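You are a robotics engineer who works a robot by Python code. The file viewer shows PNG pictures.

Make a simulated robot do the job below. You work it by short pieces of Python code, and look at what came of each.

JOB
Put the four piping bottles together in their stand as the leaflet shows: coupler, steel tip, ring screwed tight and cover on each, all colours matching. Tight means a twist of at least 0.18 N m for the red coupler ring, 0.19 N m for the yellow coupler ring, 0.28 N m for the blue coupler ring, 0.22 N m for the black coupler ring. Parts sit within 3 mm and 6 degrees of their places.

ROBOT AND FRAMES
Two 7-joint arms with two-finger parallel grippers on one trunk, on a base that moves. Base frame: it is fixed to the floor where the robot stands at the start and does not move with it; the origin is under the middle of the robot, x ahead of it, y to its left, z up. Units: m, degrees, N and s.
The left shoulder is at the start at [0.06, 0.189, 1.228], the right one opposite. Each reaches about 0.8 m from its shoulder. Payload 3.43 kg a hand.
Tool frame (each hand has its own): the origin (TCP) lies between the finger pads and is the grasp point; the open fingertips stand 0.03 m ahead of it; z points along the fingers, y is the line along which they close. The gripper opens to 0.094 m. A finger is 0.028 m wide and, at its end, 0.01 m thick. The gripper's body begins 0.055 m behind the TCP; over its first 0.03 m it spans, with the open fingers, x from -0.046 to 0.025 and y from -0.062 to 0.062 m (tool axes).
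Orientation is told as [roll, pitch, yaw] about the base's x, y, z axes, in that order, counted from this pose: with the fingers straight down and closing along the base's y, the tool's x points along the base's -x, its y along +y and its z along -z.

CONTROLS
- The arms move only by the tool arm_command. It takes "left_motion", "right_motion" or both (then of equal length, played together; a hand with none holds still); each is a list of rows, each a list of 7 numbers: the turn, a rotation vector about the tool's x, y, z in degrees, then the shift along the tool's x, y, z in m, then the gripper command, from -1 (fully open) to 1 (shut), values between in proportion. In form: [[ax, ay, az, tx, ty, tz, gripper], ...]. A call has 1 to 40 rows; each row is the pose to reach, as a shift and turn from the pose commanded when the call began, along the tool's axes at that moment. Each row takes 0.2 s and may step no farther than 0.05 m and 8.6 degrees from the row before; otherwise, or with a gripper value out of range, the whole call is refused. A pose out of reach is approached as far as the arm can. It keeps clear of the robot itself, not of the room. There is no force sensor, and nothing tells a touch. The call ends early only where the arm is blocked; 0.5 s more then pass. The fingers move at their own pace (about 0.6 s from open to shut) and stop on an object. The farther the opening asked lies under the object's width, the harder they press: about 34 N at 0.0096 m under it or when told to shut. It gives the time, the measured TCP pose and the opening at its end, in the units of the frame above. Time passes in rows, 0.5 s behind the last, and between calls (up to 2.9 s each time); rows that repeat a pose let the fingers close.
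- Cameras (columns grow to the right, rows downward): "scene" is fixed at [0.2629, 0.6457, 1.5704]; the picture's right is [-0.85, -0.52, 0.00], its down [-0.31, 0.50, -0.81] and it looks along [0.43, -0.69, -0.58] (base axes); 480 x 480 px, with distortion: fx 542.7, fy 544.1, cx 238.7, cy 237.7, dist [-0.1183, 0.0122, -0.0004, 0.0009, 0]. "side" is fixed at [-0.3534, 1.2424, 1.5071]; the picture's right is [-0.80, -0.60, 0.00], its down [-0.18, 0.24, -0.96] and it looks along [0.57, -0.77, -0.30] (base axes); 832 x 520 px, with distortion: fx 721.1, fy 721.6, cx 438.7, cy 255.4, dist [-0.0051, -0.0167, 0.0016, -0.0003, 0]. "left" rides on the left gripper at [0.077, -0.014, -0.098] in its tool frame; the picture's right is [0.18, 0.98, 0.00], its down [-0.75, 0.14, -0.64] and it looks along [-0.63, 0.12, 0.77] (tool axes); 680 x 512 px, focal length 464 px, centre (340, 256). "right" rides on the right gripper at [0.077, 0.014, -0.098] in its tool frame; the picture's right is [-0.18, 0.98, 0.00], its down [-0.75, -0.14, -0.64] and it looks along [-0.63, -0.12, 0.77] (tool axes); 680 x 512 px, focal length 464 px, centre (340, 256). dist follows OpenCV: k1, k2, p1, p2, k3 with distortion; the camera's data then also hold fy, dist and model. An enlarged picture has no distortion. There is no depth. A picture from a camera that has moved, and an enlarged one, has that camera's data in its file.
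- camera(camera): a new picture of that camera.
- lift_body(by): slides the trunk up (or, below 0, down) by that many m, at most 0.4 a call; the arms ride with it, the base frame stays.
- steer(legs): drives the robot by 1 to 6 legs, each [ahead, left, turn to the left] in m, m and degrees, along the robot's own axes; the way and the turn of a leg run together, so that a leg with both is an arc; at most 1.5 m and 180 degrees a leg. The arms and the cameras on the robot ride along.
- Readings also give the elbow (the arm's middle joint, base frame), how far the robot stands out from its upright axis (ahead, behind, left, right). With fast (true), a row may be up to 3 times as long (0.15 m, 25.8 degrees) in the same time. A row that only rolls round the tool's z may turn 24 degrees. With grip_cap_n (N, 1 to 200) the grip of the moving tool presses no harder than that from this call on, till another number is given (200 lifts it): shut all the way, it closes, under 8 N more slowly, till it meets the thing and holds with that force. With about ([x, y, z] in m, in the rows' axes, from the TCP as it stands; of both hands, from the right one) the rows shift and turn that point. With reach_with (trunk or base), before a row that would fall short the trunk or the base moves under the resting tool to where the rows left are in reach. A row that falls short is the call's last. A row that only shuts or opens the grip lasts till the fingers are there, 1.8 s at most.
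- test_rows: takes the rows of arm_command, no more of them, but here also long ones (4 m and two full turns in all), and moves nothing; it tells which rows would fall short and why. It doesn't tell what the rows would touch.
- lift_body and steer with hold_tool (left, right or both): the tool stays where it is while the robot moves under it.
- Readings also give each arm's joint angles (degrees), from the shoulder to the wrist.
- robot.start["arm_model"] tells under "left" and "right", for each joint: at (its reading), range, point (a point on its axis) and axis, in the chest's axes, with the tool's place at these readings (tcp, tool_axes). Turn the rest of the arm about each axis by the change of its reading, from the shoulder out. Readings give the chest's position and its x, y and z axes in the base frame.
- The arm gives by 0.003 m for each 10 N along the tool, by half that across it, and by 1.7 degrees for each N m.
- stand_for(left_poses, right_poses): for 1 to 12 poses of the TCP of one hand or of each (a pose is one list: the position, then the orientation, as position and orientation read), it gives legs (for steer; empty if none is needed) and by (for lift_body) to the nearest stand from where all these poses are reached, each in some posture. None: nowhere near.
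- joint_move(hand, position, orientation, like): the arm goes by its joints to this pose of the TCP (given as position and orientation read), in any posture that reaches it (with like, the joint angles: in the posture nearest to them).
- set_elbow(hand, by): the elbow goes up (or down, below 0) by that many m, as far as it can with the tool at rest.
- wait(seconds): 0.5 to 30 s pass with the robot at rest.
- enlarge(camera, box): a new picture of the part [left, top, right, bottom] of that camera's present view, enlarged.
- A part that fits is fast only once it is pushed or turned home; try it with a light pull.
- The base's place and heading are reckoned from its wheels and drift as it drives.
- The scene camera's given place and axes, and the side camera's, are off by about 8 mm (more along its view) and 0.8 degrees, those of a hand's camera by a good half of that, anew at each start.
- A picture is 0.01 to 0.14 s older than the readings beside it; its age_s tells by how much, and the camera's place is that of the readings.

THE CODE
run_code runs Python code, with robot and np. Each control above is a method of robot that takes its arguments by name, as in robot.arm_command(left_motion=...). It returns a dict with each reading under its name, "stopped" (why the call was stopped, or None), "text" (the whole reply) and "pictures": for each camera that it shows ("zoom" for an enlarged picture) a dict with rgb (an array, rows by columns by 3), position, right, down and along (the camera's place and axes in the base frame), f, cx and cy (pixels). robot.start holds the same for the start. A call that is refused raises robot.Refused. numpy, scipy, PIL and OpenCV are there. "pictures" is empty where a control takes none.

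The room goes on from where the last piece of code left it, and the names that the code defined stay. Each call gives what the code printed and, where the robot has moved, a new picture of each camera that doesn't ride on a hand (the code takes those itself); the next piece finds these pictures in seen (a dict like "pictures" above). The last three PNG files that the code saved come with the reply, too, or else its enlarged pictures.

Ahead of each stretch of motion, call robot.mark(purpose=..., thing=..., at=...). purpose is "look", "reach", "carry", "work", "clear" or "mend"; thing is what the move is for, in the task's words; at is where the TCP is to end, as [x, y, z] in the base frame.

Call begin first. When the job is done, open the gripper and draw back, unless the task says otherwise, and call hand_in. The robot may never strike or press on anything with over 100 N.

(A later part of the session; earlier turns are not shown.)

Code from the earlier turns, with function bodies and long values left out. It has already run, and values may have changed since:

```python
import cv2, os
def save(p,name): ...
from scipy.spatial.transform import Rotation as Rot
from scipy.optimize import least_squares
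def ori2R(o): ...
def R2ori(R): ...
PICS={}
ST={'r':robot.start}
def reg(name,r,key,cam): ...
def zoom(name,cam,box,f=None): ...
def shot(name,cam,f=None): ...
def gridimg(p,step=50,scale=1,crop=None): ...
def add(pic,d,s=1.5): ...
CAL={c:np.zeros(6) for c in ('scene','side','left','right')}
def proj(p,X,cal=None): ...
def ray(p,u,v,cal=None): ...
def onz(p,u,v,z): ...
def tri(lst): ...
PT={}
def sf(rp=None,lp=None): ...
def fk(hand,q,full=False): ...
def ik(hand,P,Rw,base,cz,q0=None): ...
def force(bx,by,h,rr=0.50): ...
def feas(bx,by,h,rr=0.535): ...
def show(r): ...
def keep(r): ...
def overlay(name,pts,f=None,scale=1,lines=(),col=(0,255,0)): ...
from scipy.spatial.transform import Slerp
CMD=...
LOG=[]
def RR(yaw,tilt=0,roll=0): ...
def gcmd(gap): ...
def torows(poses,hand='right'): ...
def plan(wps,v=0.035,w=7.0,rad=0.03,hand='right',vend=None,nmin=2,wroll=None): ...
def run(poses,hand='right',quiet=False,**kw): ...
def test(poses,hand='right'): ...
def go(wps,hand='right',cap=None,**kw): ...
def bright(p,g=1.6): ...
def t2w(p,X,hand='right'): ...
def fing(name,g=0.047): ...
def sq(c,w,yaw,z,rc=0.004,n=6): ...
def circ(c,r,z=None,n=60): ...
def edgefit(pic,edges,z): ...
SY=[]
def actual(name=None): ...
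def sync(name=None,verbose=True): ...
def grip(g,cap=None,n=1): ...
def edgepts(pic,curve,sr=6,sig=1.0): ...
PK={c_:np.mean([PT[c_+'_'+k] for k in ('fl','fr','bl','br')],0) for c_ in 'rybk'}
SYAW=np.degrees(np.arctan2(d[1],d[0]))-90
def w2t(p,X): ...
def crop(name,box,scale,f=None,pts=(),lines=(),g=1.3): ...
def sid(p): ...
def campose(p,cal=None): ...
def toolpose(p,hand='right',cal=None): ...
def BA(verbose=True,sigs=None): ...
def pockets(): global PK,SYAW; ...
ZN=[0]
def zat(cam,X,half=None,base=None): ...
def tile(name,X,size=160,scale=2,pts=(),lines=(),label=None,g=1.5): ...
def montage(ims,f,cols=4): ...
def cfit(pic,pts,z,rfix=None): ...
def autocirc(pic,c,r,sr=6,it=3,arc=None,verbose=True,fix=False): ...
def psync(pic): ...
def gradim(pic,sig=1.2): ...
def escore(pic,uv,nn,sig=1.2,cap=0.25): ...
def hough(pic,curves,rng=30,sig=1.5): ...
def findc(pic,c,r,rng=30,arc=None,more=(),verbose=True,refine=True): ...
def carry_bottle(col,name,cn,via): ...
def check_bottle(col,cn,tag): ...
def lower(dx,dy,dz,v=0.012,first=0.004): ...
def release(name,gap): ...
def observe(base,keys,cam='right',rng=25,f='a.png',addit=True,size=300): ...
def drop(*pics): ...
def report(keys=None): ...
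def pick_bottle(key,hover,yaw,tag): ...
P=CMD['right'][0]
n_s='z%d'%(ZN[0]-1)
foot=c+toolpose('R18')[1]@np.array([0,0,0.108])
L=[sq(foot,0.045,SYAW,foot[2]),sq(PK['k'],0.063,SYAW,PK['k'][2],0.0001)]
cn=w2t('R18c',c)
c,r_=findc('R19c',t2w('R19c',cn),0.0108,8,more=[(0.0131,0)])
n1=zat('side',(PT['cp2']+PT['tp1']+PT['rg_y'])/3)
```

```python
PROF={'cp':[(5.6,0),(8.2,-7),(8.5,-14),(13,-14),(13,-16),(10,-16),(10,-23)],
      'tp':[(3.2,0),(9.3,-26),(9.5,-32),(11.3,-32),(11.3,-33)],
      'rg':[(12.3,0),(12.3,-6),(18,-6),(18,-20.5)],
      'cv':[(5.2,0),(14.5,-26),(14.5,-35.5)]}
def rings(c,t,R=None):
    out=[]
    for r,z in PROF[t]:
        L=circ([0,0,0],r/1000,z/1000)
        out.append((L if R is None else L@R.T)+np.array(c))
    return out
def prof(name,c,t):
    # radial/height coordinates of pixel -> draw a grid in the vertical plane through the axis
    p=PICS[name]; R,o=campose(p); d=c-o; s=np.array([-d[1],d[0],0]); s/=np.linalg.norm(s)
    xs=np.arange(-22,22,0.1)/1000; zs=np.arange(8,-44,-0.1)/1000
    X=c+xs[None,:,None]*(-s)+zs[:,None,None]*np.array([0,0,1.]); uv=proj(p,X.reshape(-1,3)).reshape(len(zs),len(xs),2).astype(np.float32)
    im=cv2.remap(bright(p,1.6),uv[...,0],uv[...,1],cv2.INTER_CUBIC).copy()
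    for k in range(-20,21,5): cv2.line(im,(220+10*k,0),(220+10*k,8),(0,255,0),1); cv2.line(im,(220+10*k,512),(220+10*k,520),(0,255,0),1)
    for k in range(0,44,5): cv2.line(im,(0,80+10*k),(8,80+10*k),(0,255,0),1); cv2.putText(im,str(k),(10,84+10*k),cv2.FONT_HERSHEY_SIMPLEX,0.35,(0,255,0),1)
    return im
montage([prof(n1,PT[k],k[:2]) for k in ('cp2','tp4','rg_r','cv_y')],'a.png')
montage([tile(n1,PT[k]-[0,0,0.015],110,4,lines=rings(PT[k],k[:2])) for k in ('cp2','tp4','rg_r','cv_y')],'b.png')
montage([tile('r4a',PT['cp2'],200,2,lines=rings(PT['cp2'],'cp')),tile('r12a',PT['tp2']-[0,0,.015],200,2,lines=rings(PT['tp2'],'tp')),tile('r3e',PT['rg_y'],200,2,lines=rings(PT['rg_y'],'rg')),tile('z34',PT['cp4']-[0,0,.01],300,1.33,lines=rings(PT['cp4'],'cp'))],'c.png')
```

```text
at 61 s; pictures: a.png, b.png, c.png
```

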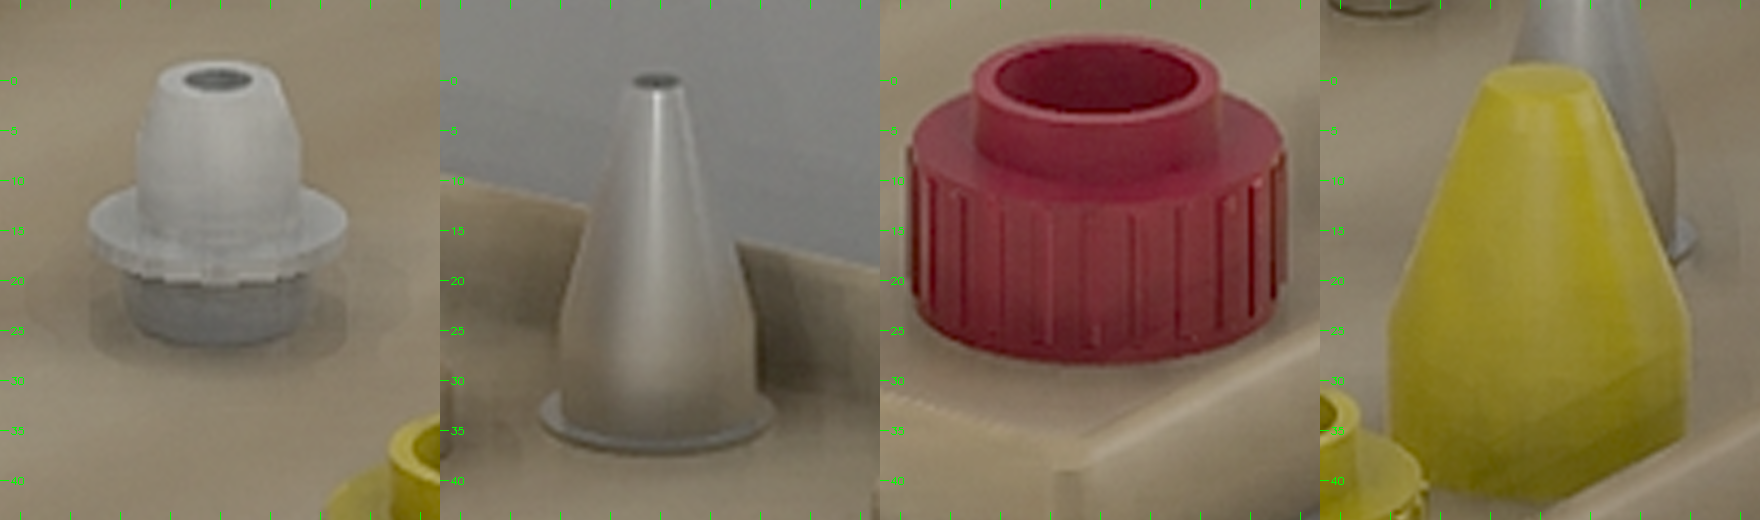

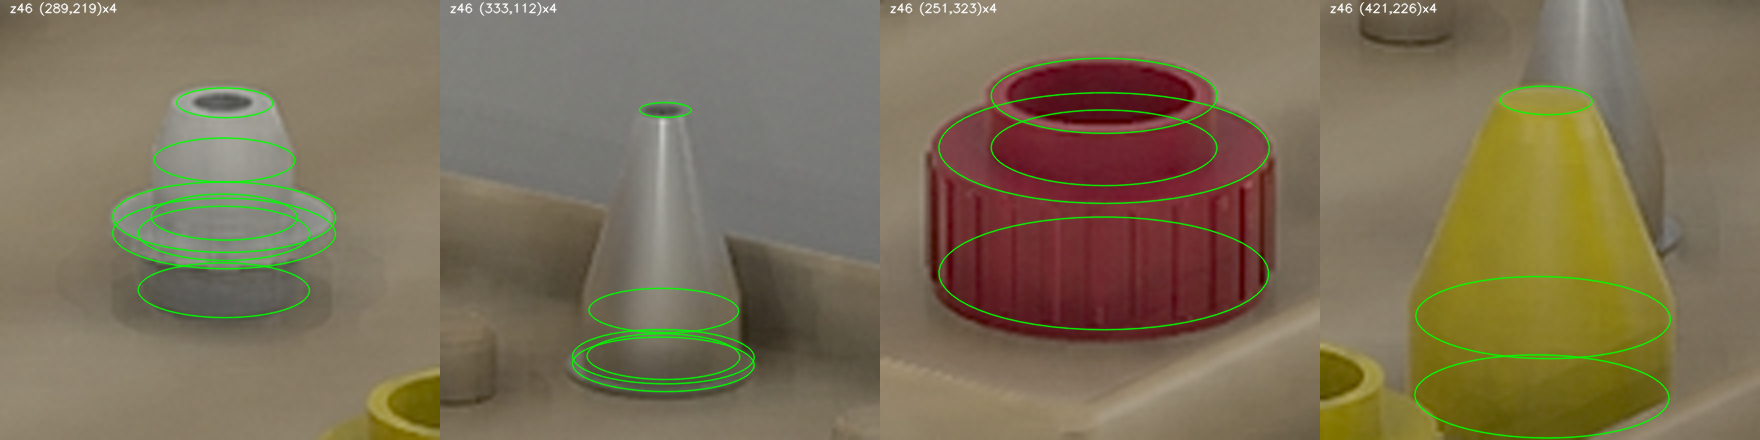

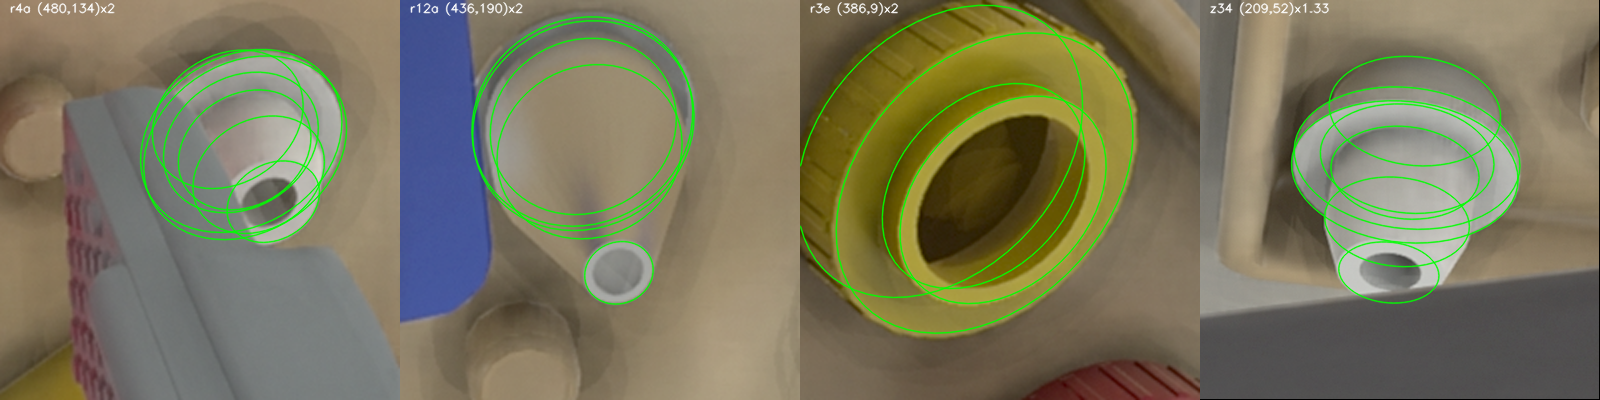

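```python
PROF={'cp':[(5.8,0),(8.2,-6),(8.2,-14),(12.9,-14),(12.9,-15.5),(9.7,-15.5),(9.7,-23.5)],
      'tp':[(3.2,0),(9.8,-24),(9.8,-33),(11.8,-33),(11.8,-33.6)],
      'rg':[(12.3,0),(12.3,-6),(18.5,-6),(18.5,-21.3)],
      'cv':[(5.3,0),(15,-24),(15,-36)]}
for l in LOG:
    e=(l[3]-l[1])*1000; eo=np.degrees(Rot.from_matrix(ori2R(l[4])@l[2].T).as_rotvec()); print(l[1],round(R2ori(l[2])[2]),e.round(1),eo.round(2),l[6])
print([ (s[2]*1000).round(1) for s in SY])
pg={}
pg['a']=tri([('r3a',133,172),('s11',244,119),('R8',174,166)]); print(pg['a'])
zp=pg['a'][2]
for pic,lst in (('R8',[(107,75),(226,16),(405,74),(174,166),(278,125),(568,183),(349,254),(258,283)]),('R12',[(241,189),(316,235),(390,163),(256,294),(594,178)]),('R16',[(321,176),(306,247),(406,262),(432,194),(634,230),(286,342)]),('r3d',[(175,328),(358,424)]),('r3a',[(168,476),(7,387),(417,157),(572,276),(229,13)])):
    print(pic,[onz(pic,u,v,zp)[:2].round(4) for u,v in lst])
```

```text
[ 0.795 -0.345  1.11 ] 48 [-1.4 -2.   3.2] [0.35 0.09 0.2 ] [0.224, -0.1692, 1.2903]
[ 0.8163 -0.3365  0.9695] 47 [-0.8  0.6 -0.3] [-0.43  0.13 -0.3 ] [0.2241, -0.1691, 1.2903]
[ 0.8163 -0.3365  0.9695] 47 [-1.3  0.3 -0.5] [0.17 0.17 0.04] [0.2242, -0.1693, 1.2903]
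[0.606  0.3092 1.0238] 6 [-2.  -1.3 -1.8] [-0.13  0.29  0.11] [0.2243, -0.1667, 1.29]
[0.6075 0.3112 0.9813] 6 [-2.7 -2.4 -0.3] [-0.31  0.07  0.01] [0.2238, -0.1669, 1.2901]
[0.6075 0.3112 0.9813] 6 [ 0.  -2.1 -0.4] [-0.32  0.17 -0.09] [0.2246, -0.1665, 1.29]
[ 0.8413 -0.2412  1.05  ] -11 [-3.8 -1.6 -3.1] [-0.03  0.41  0.08] [0.2247, -0.17, 1.291]
[ 0.843  -0.2413  0.968 ] -11 [-0.8 -0.5 -1.4] [-0.04  0.31  0.08] [0.2249, -0.1701, 1.2909]
[ 0.843  -0.2413  0.968 ] -11 [-0.8 -0.1 -1.4] [0.04 0.2  0.08] [0.2248, -0.17, 1.291]
[0.6164 0.2249 1.0193] 6 [-0.3  1.9 -2.3] [ 0.11 -0.09 -0.17] [0.2247, -0.1665, 1.2947]
[0.6156 0.2233 0.9778] 6 [-0.6  1.7 -0.9] [ 0.11 -0.09 -0.17] [0.2244, -0.1668, 1.2948]
[0.6156 0.2233 0.9778] 6 [ 0.5  1.8 -2.1] [ 0.1   0.01 -0.17] [0.2247, -0.1663, 1.2946]
[ 0.7868 -0.1807  1.05  ] -38 [ 1.7  0.8 -0.8] [0.14 0.02 0.3 ] [0.2244, -0.1692, 1.2961]
[ 0.7869 -0.1811  0.968 ] -38 [-0.1 -0.  -0.8] [-0.08  0.06 -0.1 ] [0.2246, -0.1692, 1.2961]
[ 0.7869 -0.1811  0.968 ] -38 [ 0.3  0.4 -0.8] [-0.11  0.34 -0.1 ] [0.2246, -0.1691, 1.2961]
[0.6247 0.1406 1.0193] 6 [-2.6  1.3  1.9] [-0.09 -0.11  0.18] [0.2239, -0.1674, 1.2962]
[0.6259 0.1386 0.9768] 6 [-1.2  0.5  0.5] [ 0.12 -0.19  0.08] [0.2236, -0.1673, 1.2963]
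[0.6259 0.1386 0.9768] 6 [-2.2  2.1 -0.9] [-0.43  0.26 -0.02] [0.2236, -0.1672, 1.2961]
[ 0.7206 -0.3809  1.05  ] 24 [ 0.9 -0.6  1.3] [0.14 0.17 0.1 ] [0.2249, -0.1692, 1.2962]
[ 0.7195 -0.3792  0.968 ] 24 [-2.4  0.7  0. ] [ 0.14  0.17 -0.1 ] [0.2249, -0.1691, 1.2962]
[ 0.7195 -0.3792  0.968 ] 24 [-2.2  1.5 -1.3] [-0.12  0.27 -0.1 ] [0.225, -0.1692, 1.2962]
[0.6298 0.0585 1.0205] 6 [-3.3 -0.2 -2.9] [-0.03  0.3   0.27] [0.2252, -0.1689, 1.2951]
[0.6349 0.0558 0.9803] 6 [-2.8  0.5 -0.8] [-0.03  0.3   0.27] [0.2254, -0.1688, 1.2951]
[array([ 0.5, -1.2,  3.7]), array([-2.2, -1.5, -1.8]), array([ 1.9,  0.3, -1.1]), array([ 1.9, -0. ,  0.8])]
[ 0.868  -0.3679  0.8734]
R8 [array([ 0.8034, -0.369 ]), array([ 0.8013, -0.2894]), array([ 0.8652, -0.2091]), array([ 0.8672, -0.367 ]), array([ 0.8665, -0.2908]), array([ 0.9748, -0.1268]), array([ 0.9793, -0.2864]), array([ 0.9811, -0.365 ])]
R12 [array([ 0.8009, -0.2899]), array([ 0.8646, -0.2866]), array([ 0.8631, -0.2087]), array([ 0.8665, -0.3664]), array([ 0.9745, -0.1258])]
R16 [array([ 0.8032, -0.3703]), array([ 0.866 , -0.3688]), array([ 0.8632, -0.29  ]), array([ 0.7997, -0.2923]), array([ 0.7953, -0.1352]), array([ 0.9799, -0.366 ])]
r3d [array([ 0.9785, -0.2061]), array([ 0.9764, -0.1263])]
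r3a [array([ 0.9811, -0.285 ]), array([ 0.981 , -0.3647]), array([ 0.8023, -0.29  ]), array([ 0.8002, -0.211 ]), array([ 0.8045, -0.3696])]
at 61 s; pictures: none, as the robot has not moved
```

```python
shot('S19','scene'); zoom('s19t','scene',[140,150,330,280])
PEG=[(0.8034,-0.369),(0.8013,-0.2895),(0.7995,-0.211),(0.7965,-0.132),(0.867,-0.367),(0.865,-0.288),(0.863,-0.209),(0.981,-0.365),(0.9795,-0.2855),(0.9775,-0.206),(0.975,-0.126)]
def topmap(pic,z,grasps=(),f=None,S=2200):
    xs=np.arange(1.04,0.65,-1/S); ys=np.arange(-0.06,-0.45,-1/S)
    X=np.stack([np.repeat(xs[:,None],len(ys),1),np.repeat(ys[None],len(xs),0),np.full((len(xs),len(ys)),z)],-1)
    uv=proj(pic,X.reshape(-1,3)).reshape(len(xs),len(ys),2).astype(np.float32)
    im=cv2.remap(bright(PICS[pic],1.4),uv[...,0],uv[...,1],cv2.INTER_LINEAR).copy()
    px=lambda p:(int(round((-0.06-p[1])*S)),int(round((1.04-p[0])*S)))
    for p in PEG: cv2.circle(im,px(p),int(0.006*S),(255,128,0),1)
    for k in PT:
        if k[:2] in PROF: cv2.circle(im,px(PT[k]),int(max(r for r,_ in PROF[k[:2]])*S/1000),(0,255,0),1); cv2.putText(im,k,px(PT[k]),cv2.FONT_HERSHEY_SIMPLEX,0.45,(255,255,255),1)
    for k,yaw,gap in grasps:
        R=RR(yaw)
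        for s in (1,-1):
            q=[PT[k]+R@np.array([a,s*b,0]) for a,b in ((.014,gap/2),(-.014,gap/2),(-.014,gap/2+.01),(.014,gap/2+.01))]
            cv2.polylines(im,[np.array([px(p) for p in q])],True,(255,0,255),1)
    if f: save(im,f)
    return im
rimz=tri([('s_tray',328,392),('d1z',378,446),('R3',679,88)]); print(rimz)
GR={'cp1':(75,.032),'cp2':(20,.032),'cp3':(0,.032),'cp4':(-25,.028),'tp1':(30,.034),'tp2':(50,.034),'tp3':(45,.032),'tp4':(75,.034),'rg_r':(80,.052),'rg_y':(30,.05),'rg_b':(-40,.05),'rg_k':(0,.05),'cv_y':(0,.044),'cv_k':(0,.044),'cv_b':(-20,.044),'cv_r':(-20,.044)}
topmap('R3',0.879,[(k,*v) for k,v in GR.items()],'a.png'); topmap('R16',0.879,[(k,*v) for k,v in GR.items()],'b.png');None
```

```text
[ 0.68   -0.1065  0.866 ]
at 61 s; pictures: a.png, b.png
```

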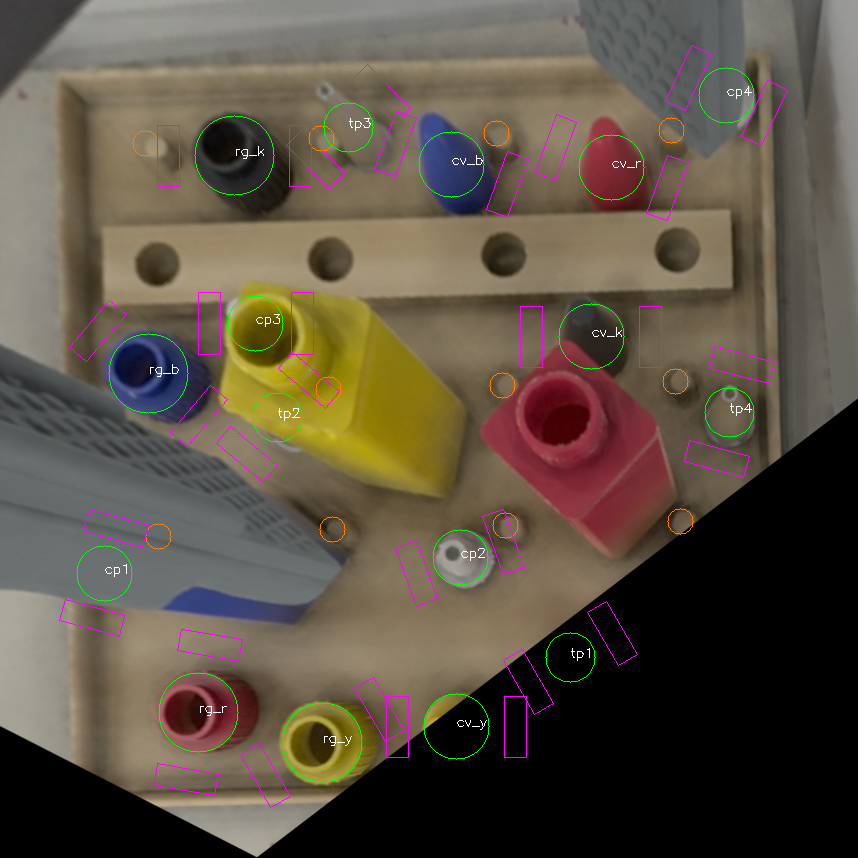

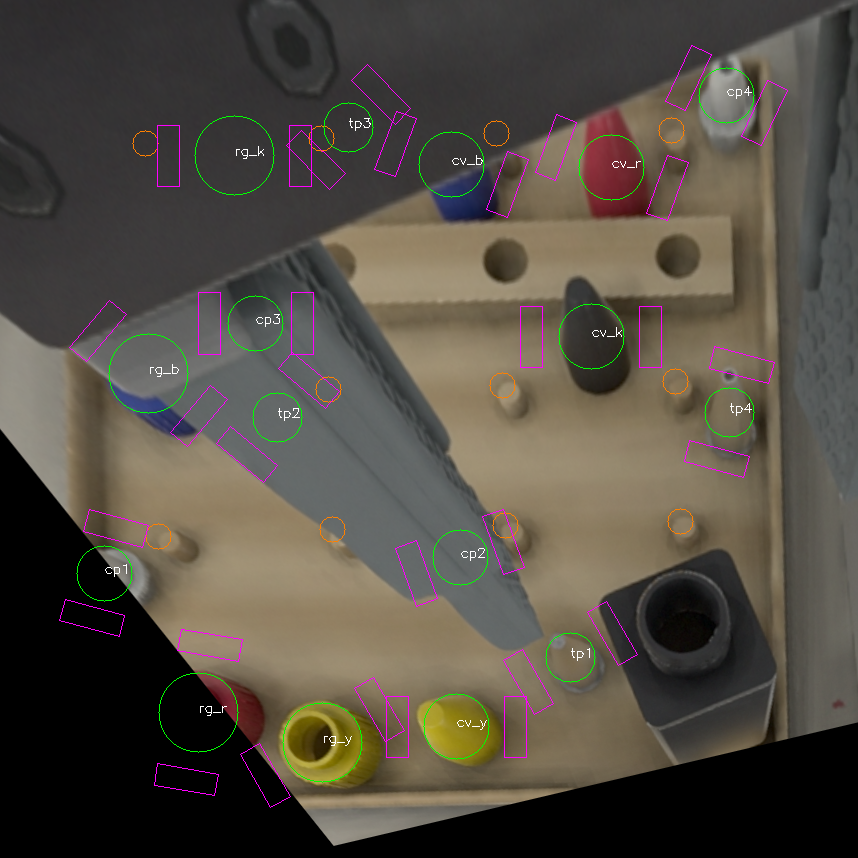

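```python
zoom('r19t','right',[0,150,160,380]); 
crop('z46',[250,400,360,480],7,'a.png'); save(bright(PICS['r19t'],1.3),'b.png')
montage([tile(n,PT['cp4']-[0,0,.008],s,400/s) for n,s in (('z34',480),('z5',480),('z37',160))],'c.png')
```

```text
at 61 s; pictures: a.png, b.png, c.png
```

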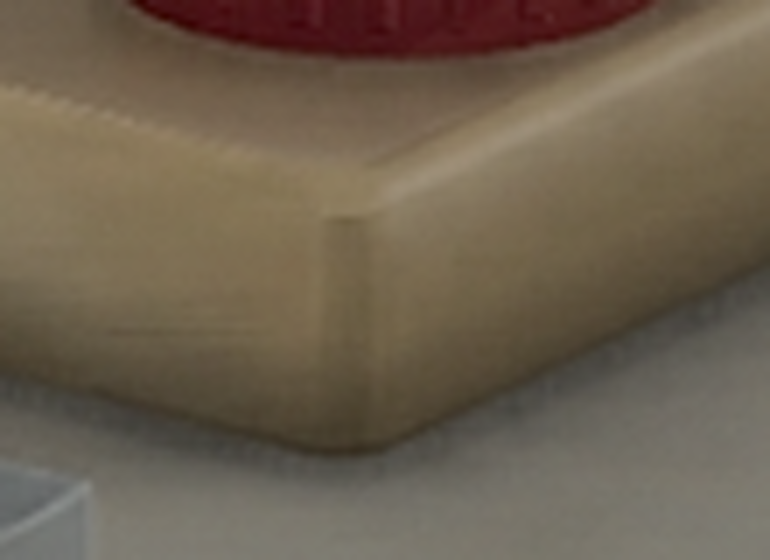

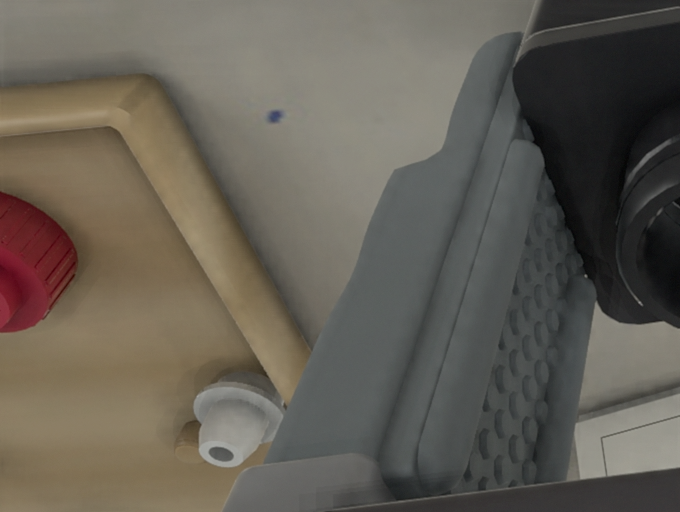

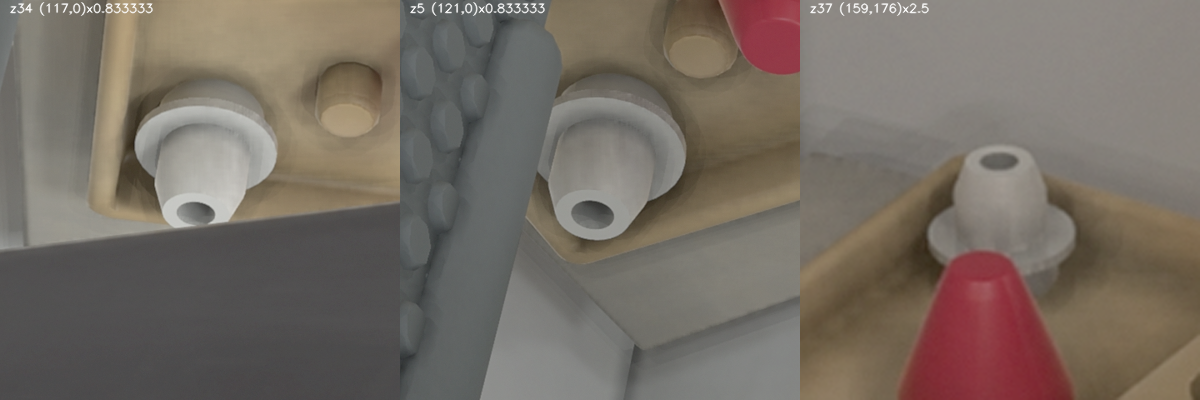

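```python
add('r19t',dict(cp1=(221,454)),2); BA(0)
a=tri([('z46',300.7,424.3),('r19t',116,127)]); b=tri([('z46',300,465),('r19t',148,74)]); print(a,b)
for z in (0.875,0.877,0.879):
    print(z,'right outer',onz('z34',117+103/.8333,0,z)[:2],onz('z34',117+89/.8333,200/.8333,z)[:2],'inner',onz('z34',117+122/.8333,0,z)[:2],
      '| z5 right outer',onz('z5',121+128/.8333,220/.8333,z)[:2],'back outer',onz('z5',121+200/.8333,261/.8333,z)[:2],onz('z5',121+398/.8333,203/.8333,z)[:2],
      '| scene back outer',onz('z37',159+10/2.5,176+262/2.5,z)[:2],'right outer',onz('z37',159+390/2.5,176+240/2.5,z)[:2])
    print('   left inner',onz('r19t',288,405,z)[:2],onz('r19t',116,127,z)[:2])
report(['cp1','cp4'])
```

```text
cost 54.6
scene [-0.24 -0.47 -0.6 ] [12.06  6.26  0.9 ]
side [-0.04 -0.66 -0.47] [ 11.12   2.15 -11.11]
right [-0.3   0.03  0.27] [ 3.3  -2.09  0.77]
tip [0.014  0.0475 0.0298]
[ 0.6752 -0.0927  0.8769] [ 0.6721 -0.0902  0.8601]
0.875 right outer [ 0.9594 -0.4121] [ 1.0161 -0.4095] inner [ 0.9586 -0.4089] | z5 right outer [ 1.0066 -0.4109] back outer [ 1.0204 -0.4046] [ 1.0197 -0.3657] | scene back outer [ 1.0184 -0.3622] right outer [ 0.9666 -0.4052]
   left inner [ 0.7756 -0.0907] [ 0.6765 -0.094 ]
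0.877 right outer [ 0.957 -0.412] [ 1.0134 -0.4094] inner [ 0.9563 -0.4088] | z5 right outer [ 1.0048 -0.4094] back outer [ 1.0185 -0.4031] [ 1.0178 -0.3645] | scene back outer [ 1.0162 -0.3593] right outer [ 0.9645 -0.4022]
   left inner [ 0.7734 -0.0892] [ 0.6753 -0.0925]
0.879 right outer [ 0.9547 -0.4118] [ 1.0106 -0.4093] inner [ 0.954  -0.4087] | z5 right outer [ 1.0031 -0.4079] back outer [ 1.0167 -0.4017] [ 1.0159 -0.3634] | scene back outer [ 1.014  -0.3564] right outer [ 0.9624 -0.3991]
   left inner [ 0.7712 -0.0876] [ 0.6741 -0.0909]
cp1 [ 0.7797 -0.1071  0.8891] [1.0, 0.3, 0.7, 0.9, 1.3]
cp4 [ 0.9968 -0.39    0.889 ] [0.6, 0.6, 0.2, 1.1, 0.4]
at 61 s; pictures: none, as the robot has not moved
```

```python
def view_az(pic,c):
    o=campose(PICS[pic])[1]; return np.degrees(np.arctan2(o[1]-c[1],o[0]-c[0]))
def arcpts(c,r,dz,az,half,R=None,n=80):
    a=np.radians(az+np.linspace(-half,half,n)); L=np.c_[r*np.cos(a),r*np.sin(a),np.full(n,dz)]
    return (L if R is None else L@R.T)+c
def radius_at(pic,c,r,dz,half=178,sr=4,flip=False):
    az=view_az(pic,c)+(180 if flip else 0)
    pts,w=edgepts(pic,arcpts(c,r,dz,az,half),sr); pts=pts[w>0.3*np.median(w)]
    cc,rr,res=cfit(pic,pts,c[2]+dz); return ((cc-c)[:2]*1000).round(2),round(rr*1000,3),round(float(np.median(abs(res))),3)
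for pic,k in (('z15','cp2'),('z7','cp3'),('z34','cp4'),('z5','cp4'),('r19t','cp1'),('r3e','cp2')):
    print(pic,'hole',radius_at(pic,PT[k],0.0034,0),'top',radius_at(pic,PT[k],0.0058,0),'flange',radius_at(pic,PT[k],0.0129,-0.014,130,5))
for pic,k in (('z1','tp4'),('z6','tp2'),('z14','tp1'),('z16','tp2'),('z31','tp1'),('z32','tp4'),('r16a','tp1'),('r12a','tp2'),('r3c','tp4')):
    print(pic,'top',radius_at(pic,PT[k],0.0032,0,sr=2.5),'flange',radius_at(pic,PT[k],0.0118,-0.033,110,4))
for pic,k in (('z8','rg_b'),('z17','rg_b'),('z35','rg_y'),('r3e','rg_y'),('r3e','rg_r')):
    print(pic,'bore',radius_at(pic,PT[k],0.0103,0),'collar',radius_at(pic,PT[k],0.0124,0),'body',radius_at(pic,PT[k],0.0185,-0.006,130))
for pic,k in (('r3c','bo_r'),('r4b','bo_r'),('r8a','bo_y'),('r12a','bo_b'),('r16a','bo_k'),('r7d','n_r'),('R11d','n_y'),('R15d','n_b')):
    print(pic,'bore',radius_at(pic,PT[k],0.0108,0),'outer',radius_at(pic,PT[k],0.0131,0))
```

```text
z15 hole (array([-0.02,  0.12]), np.float64(3.447), 0.012) top (array([-0.02,  0.1 ]), np.float64(6.009), 0.015) flange (array([-0.04,  0.08]), np.float64(12.99), 0.033)
z7 hole (array([-0.01, -0.01]), np.float64(3.538), 0.057) top (array([-0.  ,  0.05]), np.float64(6.13), 0.043) flange (array([ 0.45, -0.18]), np.float64(13.004), 0.063)
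z34 hole (array([-0.05,  0.16]), np.float64(3.486), 0.072) top (array([-0.41, -0.22]), np.float64(5.703), 0.147) flange (array([-0.15,  0.1 ]), np.float64(13.005), 0.025)
z5 hole (array([ 0.08, -0.07]), np.float64(3.428), 0.019) top (array([ 0.1 , -0.06]), np.float64(6.037), 0.023) flange (array([0.07, 0.01]), np.float64(12.969), 0.042)
r19t hole (array([-0.69,  0.21]), np.float64(3.349), 0.039) top (array([ 0.3 , -0.55]), np.float64(5.163), 0.45) flange (array([-1.07,  0.09]), np.float64(12.866), 0.165)
r3e hole (array([ 0.17, -0.17]), np.float64(3.363), 0.024) top (array([0.09, 0.06]), np.float64(6.168), 0.126) flange (array([ 0.02, -0.53]), np.float64(13.121), 0.076)
z1 top (array([-0.1 , -0.11]), np.float64(3.221), 0.012) flange (array([-0.18, -0.15]), np.float64(11.792), 0.024)
z6 top (array([ 0.01, -0.05]), np.float64(3.204), 0.01) flange (array([-0.02, -0.16]), np.float64(11.771), 0.011)
z14 top (array([0.03, 0.08]), np.float64(3.217), 0.011) flange (array([0.01, 0.08]), np.float64(11.749), 0.018)
z16 top (array([-0.04, -0.  ]), np.float64(3.206), 0.01) flange (array([-0.14,  0.09]), np.float64(11.636), 0.038)
z31 top (array([ 0.  , -0.02]), np.float64(3.205), 0.009) flange (array([-0.05, -0.12]), np.float64(11.754), 0.024)
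z32 top (array([-0.13, -0.1 ]), np.float64(3.205), 0.012) flange (array([-0.17, -0.2 ]), np.float64(11.771), 0.022)
r16a top (array([-0.01, -0.08]), np.float64(3.224), 0.031) flange (array([-0.08, -0.21]), np.float64(11.706), 0.051)
r12a top (array([-0.12,  0.01]), np.float64(3.226), 0.019) flange (array([-0.24,  0.4 ]), np.float64(11.407), 0.117)
r3c top (array([ 0.38, -0.02]), np.float64(3.235), 0.022) flange (array([ 0.38, -0.06]), np.float64(11.831), 0.026)
z8 bore (array([ 0.03, -0.02]), np.float64(10.32), 0.016) collar (array([ 0.01, -0.04]), np.float64(12.457), 0.019) body (array([ 0.06, -0.02]), np.float64(18.477), 0.042)
z17 bore (array([-0.1 ,  0.01]), np.float64(10.311), 0.019) collar (array([-0.11,  0.  ]), np.float64(12.449), 0.02) body (array([-0.07,  0.04]), np.float64(18.478), 0.057)
z35 bore (array([0.05, 0.02]), np.float64(10.303), 0.02) collar (array([ 0.03, -0.01]), np.float64(12.45), 0.022) body (array([0.04, 0.03]), np.float64(18.448), 0.031)
r3e bore (array([0.06, 0.09]), np.float64(10.235), 0.026) collar (array([0.09, 0.01]), np.float64(12.492), 0.029) body (array([0.02, 0.07]), np.float64(18.55), 0.083)
r3e bore (array([ 0.18, -0.13]), np.float64(10.196), 0.035) collar (array([ 0.16, -0.15]), np.float64(12.551), 0.077) body (array([ 0.14, -0.19]), np.float64(18.493), 0.078)
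r3c bore (array([0.06, 0.07]), np.float64(10.822), 0.076) outer (array([-0.37, -0.35]), np.float64(13.451), 0.027)
r4b bore (array([0.02, 0.01]), np.float64(10.958), 0.054) outer (array([-0.08, -0.09]), np.float64(12.951), 0.102)
r8a bore (array([-0.  , -0.15]), np.float64(10.844), 0.182) outer (array([-0.09, -0.16]), np.float64(13.043), 0.202)
r12a bore (array([ 0.02, -0.01]), np.float64(10.835), 0.083) outer (array([-0.27,  0.46]), np.float64(13.374), 0.034)
r16a bore (array([-0.02,  0.02]), np.float64(10.881), 0.112) outer (array([-0.59, -0.15]), np.float64(13.457), 0.016)
r7d bore (array([ 0.04, -0.  ]), np.float64(11.008), 0.059) outer (array([-0.01, -0.01]), np.float64(12.889), 0.06)
R11d bore (array([-0.03,  0.01]), np.float64(10.783), 0.126) outer (array([ 0.03, -0.11]), np.float64(12.974), 0.092)
R15d bore (array([-0.02, -0.02]), np.float64(10.849), 0.097) outer (array([ 0.01, -0.06]), np.float64(12.926), 0.078)
at 61 s; pictures: none, as the robot has not moved
```

```python
CIR={'cp':[(3.45,0,178),(6.0,0,178),(13.0,-14,115)],
     'tp':[(3.21,0,178),(2.25,0,178),(11.77,-33,100)],
     'rg':[(10.31,0,178),(12.45,0,178),(18.48,-6,120)],
     'cv':[(5.25,0,178),(15.0,-36,70)],
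     'n_':[(10.85,0,178),(12.95,0,178)]}
def fitpart(pic,t,c0,R0=None,rng=30,sz=0.001,stilt=0.0,cir=None,mask=None,verbose=True,sr0=4):
    cir=cir or CIR[t]; c0=np.array(c0,float); R0=np.eye(3) if R0 is None else R0
    az=view_az(pic,c0)
    def curves(c,tl=(0,0)):
        R=Rot.from_rotvec([tl[0],tl[1],0]).as_matrix()@R0
        return [arcpts(c,ci[0]/1000,ci[1]/1000,az+(ci[3] if len(ci)>3 else 0),ci[2],R,max(24,int(ci[2]/2))) for ci in cir]
    c=c0.copy()
    if rng:
        for R_ in (rng,3):
            d,sc=hough(pic,curves(c),R_); c=onz(pic,*(proj(pic,c)+d),c[2])
    x=np.r_[c,0,0]
    for sr in (sr0,3,2.5):
        data=[]
        for j,cv in enumerate(curves(x[:3],x[3:])):
            pts,w=edgepts(pic,cv,sr)
            if len(pts)<5: continue
            pts=pts[w>0.35*np.median(w)]
            if mask is not None: pts=pts[[mask(u,v) for u,v in pts]]
            uv=proj(pic,cv); tg=np.gradient(uv,axis=0); nn=np.c_[tg[:,1],-tg[:,0]]; nn/=np.linalg.norm(nn,axis=1)[:,None]
            ii=np.argmin(np.linalg.norm(pts[:,None]-uv[None],axis=2),axis=1); data.append((j,ii,pts,nn[ii]))
        def f(x):
            cs=curves(x[:3],x[3:])
            return np.concatenate([((proj(pic,cs[j])[ii]-pts)*nn).sum(1) for j,ii,pts,nn in data]+[[(x[2]-c0[2])/sz*3],x[3:]/max(np.radians(stilt),1e-6)*3])
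        s=least_squares(f,x,x_scale=[.001,.001,.001,.02,.02],loss='cauchy',f_scale=0.8) if 0 else None
        def fr(x):
            r=f(x); a=r[:-3]; return np.r_[np.sign(a)*np.sqrt(np.log1p((a/0.8)**2))*0.8,r[-3:]]
        s=least_squares(fr,x,x_scale=[.001,.001,.001,.02,.02]); x=s.x
    res=f(x)[:-3]
    if verbose: print(pic,t,x[:3].round(5),'d mm',((x[:3]-c0)*1000).round(2),'tilt',np.degrees(x[3:]).round(1),'med px',round(float(np.median(abs(res))),2),'inl',round(float(np.mean(abs(res)<1.2)),2))
    LASTFIT[:]=[pic,curves(x[:3],x[3:]),x[3:]]
    return x[:3]
LASTFIT=[]
def fitimg(f=None,extra=(),g=1.4):
    im=bright(PICS[LASTFIT[0]],g).copy()
    for L in list(LASTFIT[1])+list(extra):
        for u,v in proj(LASTFIT[0],np.array(L))[::2]: cv2.circle(im,(int(round(u)),int(round(v))),1,(0,255,0),-1)
    if f: save(im,f)
    return im
for pic,k in (('z15','cp2'),('z7','cp3'),('z14','tp1'),('z17','rg_b'),('R11d','n_y')): fitpart(pic,k[:2],PT[k],sz=0.01,rng=5)
def gpose(c,yaw,tilt,lx,he):
    R=RR(yaw,tilt); return np.array([c[0],c[1],he])-R@np.array([lx,0,0.03]),R
def curR(): return CMD['right'][1]
def curyaw(): 
    R=curR(); return np.degrees(np.arctan2(-R[1,0],-R[0,0]))
def reach(key,name,yaw,tilt,lx,he,gap,zup=None,via=None,hov=0.012):
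    c=PT[key]; Pg,R=gpose(c,yaw,tilt,lx,he); Ph=Pg+[0,0,c[2]+hov-he+0.014*np.sin(np.radians(tilt))]
    P=CMD['right'][0]; robot.mark(purpose='reach',thing=name,at=[float(v) for v in Pg])
    zup=zup or P[2]+0.04
    mid=Rot.from_matrix(np.array([curR(),R])); mid=Slerp([0,1],mid)(0.45).as_matrix()
    via=via or [((0.71,-0.03,max(zup,1.04)),mid,None)]
    pl=plan([((P[0],P[1],zup),None,None)]+via+[(Ph+[0,0,0.035],R,gcmd(gap)),(Ph,None,None)],v=0.04,rad=0.04)
    return pl
release('black bottle',0.062)
zoom('R19d','right',[250,190,410,310]); c=fitpart('R19d','n_',c,rng=20); add('R19d',dict(n_k=tuple(proj('R19d',c))),2); PT['n_k']=c
GS=dict(key='cp2',name='coupler',yaw=-20,tilt=0,lx=0,he=0.8768,gap=0.032)
run(reach(**GS,zup=1.045,via=[((0.70,-0.07,1.04),RR(-5),gcmd(0.05))]))
actual('R20'); shot('tmp','right','a.png')
n=zat('right',PT['cp2']-[0,0,0.008],base='R20'); c=fitpart(n,'cp',PT['cp2'],rng=40,sz=0.01); fitimg('b.png');None
```

```text
z15 cp [ 0.7867 -0.2691  0.8885] d mm [ 0.06 -0.18 -0.49] tilt [-0.  0.] med px 0.24 inl 0.96
z7 cp [ 0.8895 -0.177   0.8968] d mm [-3.68 -0.96  7.42] tilt [ 0. -0.] med px 0.69 inl 0.71
z14 tp [ 0.7412 -0.3192  0.8989] d mm [ 0.02 -0.01 -0.1 ] tilt [-0.  0.] med px 0.29 inl 0.73
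z17 rg [ 0.8705 -0.1273  0.8866] d mm [ 0.02 -0.01 -0.24] tilt [-0. -0.] med px 0.26 inl 0.93
R11d n_ [0.6154 0.2247 0.986 ] d mm [-0.05 -0.09  0.1 ] tilt [-0.  0.] med px 1.34 inl 0.45
t 61.8 cmd [0.6349 0.0558 0.9803] [0.  0.  5.7] err mm [-2.6  0.9 -0.8] deg [-0.14  0.39  0.17] gap 0.0625 q [37.9, 28.0, 43.9, 104.1, 2.6, 4.3, 34.0] cz 1.2951
R19d n_ [0.6325 0.0563 0.9863] d mm [-0.07 -0.73  0.25] tilt [-0.  0.] med px 0.99 inl 0.56
t 65.1 cmd [ 0.7867 -0.2689  0.931 ] [  0.   0. -20.] err mm [-3.5 -0.2 -1.3] deg [0.04 0.41 0.3 ] gap 0.0322 q [99.8, 48.1, 35.0, 81.5, -0.1, 15.7, 0.5] cz 1.2955
z47 cp [ 0.7854 -0.268   0.8892] d mm [-1.29  0.92  0.15] tilt [-0.  0.] med px 0.49 inl 0.91
at 65 s; pictures: scene, side, a.png, b.png
```

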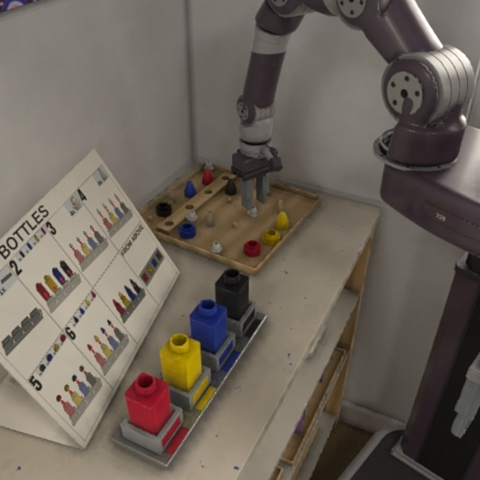

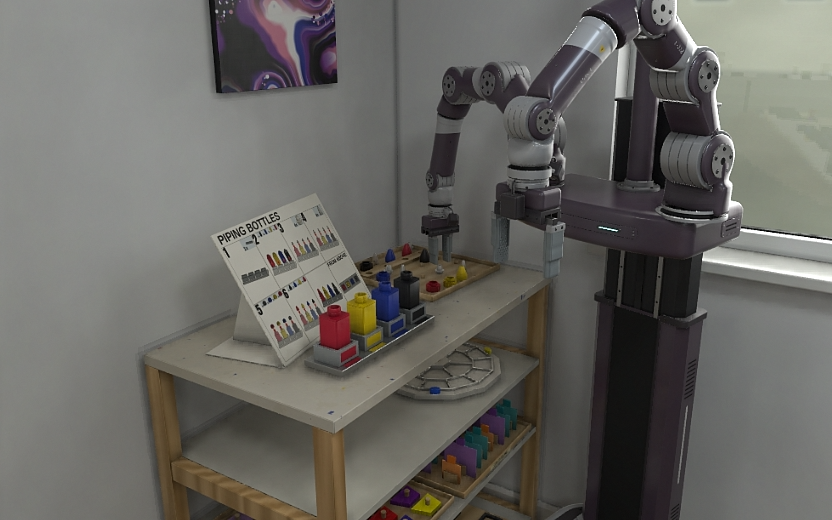

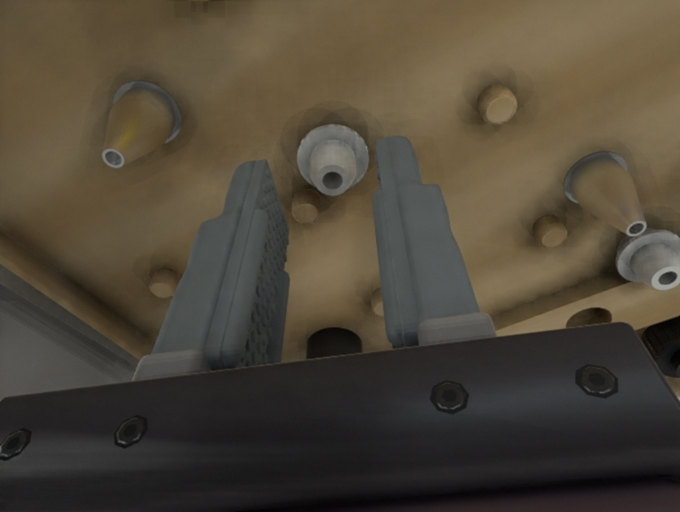

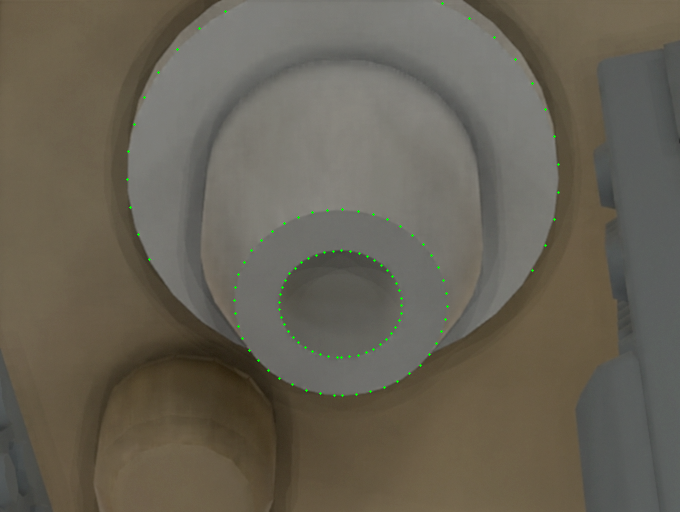

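```python
def descend_grip(pic,c,GS,cap,dz=0.0):
    """c: the part's top as seen in pic; the move is relative, so the picture's own pose error drops out"""
    he=c[2]+(GS['he']-PT[GS['key']][2])+dz
    Pg,R=gpose(c,GS['yaw'],GS['tilt'],GS['lx'],he); Pa,Ra=toolpose(pic); d=Pg-Pa; print('move mm',(d*1000).round(2))
    # keep my commanded pose near the true one
    Ptrue=Pa+(PT[GS['key']]-c); CMD['right'][0]=Ptrue.copy()
    P1=Ptrue+[d[0],d[1],-0.008]
    go([(P1,None,None),(Ptrue+d,None,None)],v=0.014,rad=0.005)
def held(tag,t,ctool,Rt=None,sz=0.003,stilt=0,rng=25,half=80,f=None,**kw):
    actual(tag); c0=t2w(tag,ctool); R0=None if Rt is None else toolpose(tag)[1]@Rt
    n=zat('right',c0-[0,0,{'cp':.01,'tp':.018,'rg':.008,'cv':.02}[t]],half,tag)
    c=fitpart(n,t,c0,R0,rng=rng,sz=sz,stilt=stilt,**kw); ct=w2t(n,c); print('in tool mm',(ct*1000).round(2))
    if f: fitimg(f)
    return n,c,ct
add(n,dict(cp2=tuple(proj(n,c))),2)
descend_grip(n,c,GS,15)
n,c,ct=held('R21','cp',[0,0,0.03-(0.889-0.8768)],f='a.png')
```

```text
move mm [  2.72  -0.65 -22.88]
t 66.3 cmd [ 0.7867 -0.2689  0.9068] [  0.   0. -20.] err mm [ 0.1 -0.2  0.9] deg [0.04 0.41 0.3 ] gap 0.0322 q [99.9, 52.4, 34.7, 78.0, -0.2, 15.1, 0.5] cz 1.2955
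z48 cp [ 0.7868 -0.2675  0.8878] d mm [-0.43  0.88 -1.15] tilt [-0.  0.] med px 0.25 inl 0.92
in tool mm [ 0.69  0.68 18.95]
at 66 s; pictures: scene, side, a.png
```

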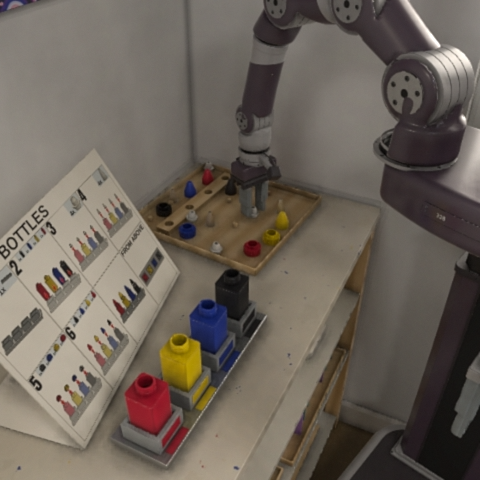

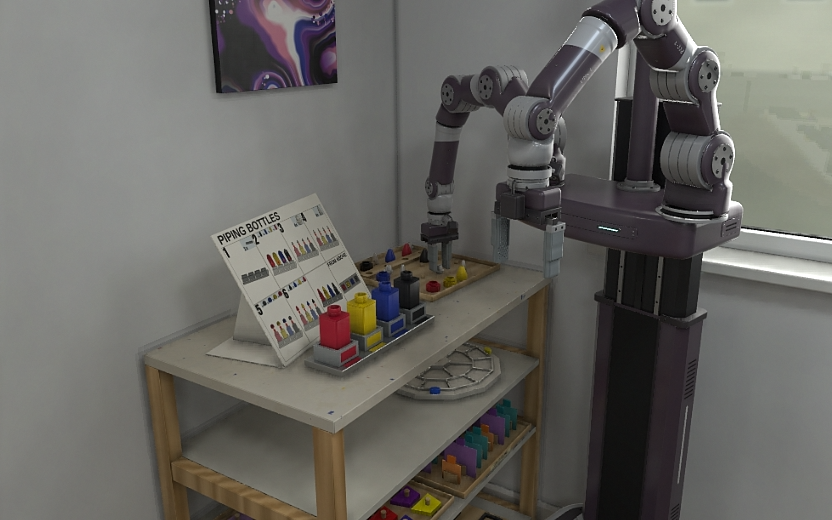

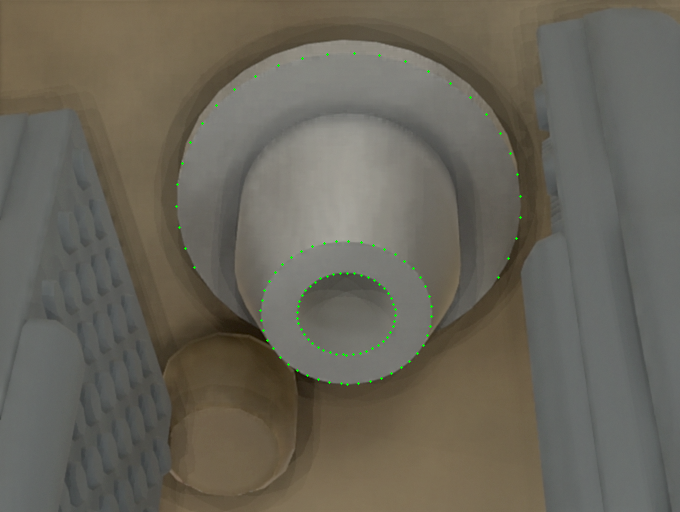

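```python
grip(1.0,cap=15)
Rt=toolpose('R21')[1].T.copy()
n,c,ct=held('R22','cp',ct,Rt,f='a.png',stilt=3)
HGT={'cp':0.0235,'tp':0.0336,'rg':0.0213,'cv':0.036}
def carry(name,ct,top,yaw,tilt,zfin,via=None,zup=None,zfly=None):
    R=RR(yaw,tilt); Pt=np.array(top)-R@ct; P=CMD['right'][0]
    robot.mark(purpose='carry',thing=name,at=[float(Pt[0]),float(Pt[1]),float(Pt[2]-(top[2]-zfin))])
    zfly=zfly or Pt[2]+0.03
    mid=Slerp([0,1],Rot.from_matrix(np.array([curR(),R])))(0.5).as_matrix()
    via=via or [((0.71,-0.05,zfly),mid,None)]
    return plan([((P[0],P[1],zup or P[2]+0.06),None,None)]+via+[((Pt[0],Pt[1],zfly),R,None),(Pt,None,None)],v=0.04,rad=0.04)
nk=PT['n_k']; assert 0.013<ST['r']['right_finger_gap']<0.018
run(carry('coupler',ct,[nk[0],nk[1],0.986+0.007+0.0235],-20,0,1.0015,via=[((0.70,-0.08,1.055),None,None)]))
n,c,ct=held('R23','cp',ct,Rt,f='b.png',stilt=3,half=100)
n1=zat('scene',c-[0,0,.02]); n2=zat('side',c-[0,0,.02]); montage([tile(n1,c-[0,0,.02],300,2),tile(n2,c-[0,0,.02],200,3)],'c.png')
```

```text
t 67.6 cmd [ 0.7867 -0.2689  0.9068] [  0.   0. -20.] err mm [ 0.4 -0.2  1. ] deg [-0.15  0.16  0.3 ] gap 0.015 q [99.8, 52.4, 34.8, 78.2, -0.5, 14.7, 0.9] cz 1.2955
z49 cp [ 0.7852 -0.268   0.8886] d mm [-0.95 -0.37  0.08] tilt [0.1 0.3] med px 0.46 inl 0.91
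in tool mm [ 1.46  0.01 18.88]
t 70.9 cmd [0.6339 0.0558 1.0354] [  0.   0. -20.] err mm [-0.1 -0.8  1. ] deg [-0.15  0.16  0.3 ] gap 0.015 q [38.1, 18.0, 40.6, 109.9, 0.0, 11.6, 62.1] cz 1.2952
z50 cp [0.6325 0.0565 1.0181] d mm [ 0.23 -0.14 -0.31] tilt [0.4 0.3] med px 0.26 inl 0.88
in tool mm [ 1.2  -0.05 19.19]
at 71 s; pictures: scene, side, a.png, b.png, c.png
```

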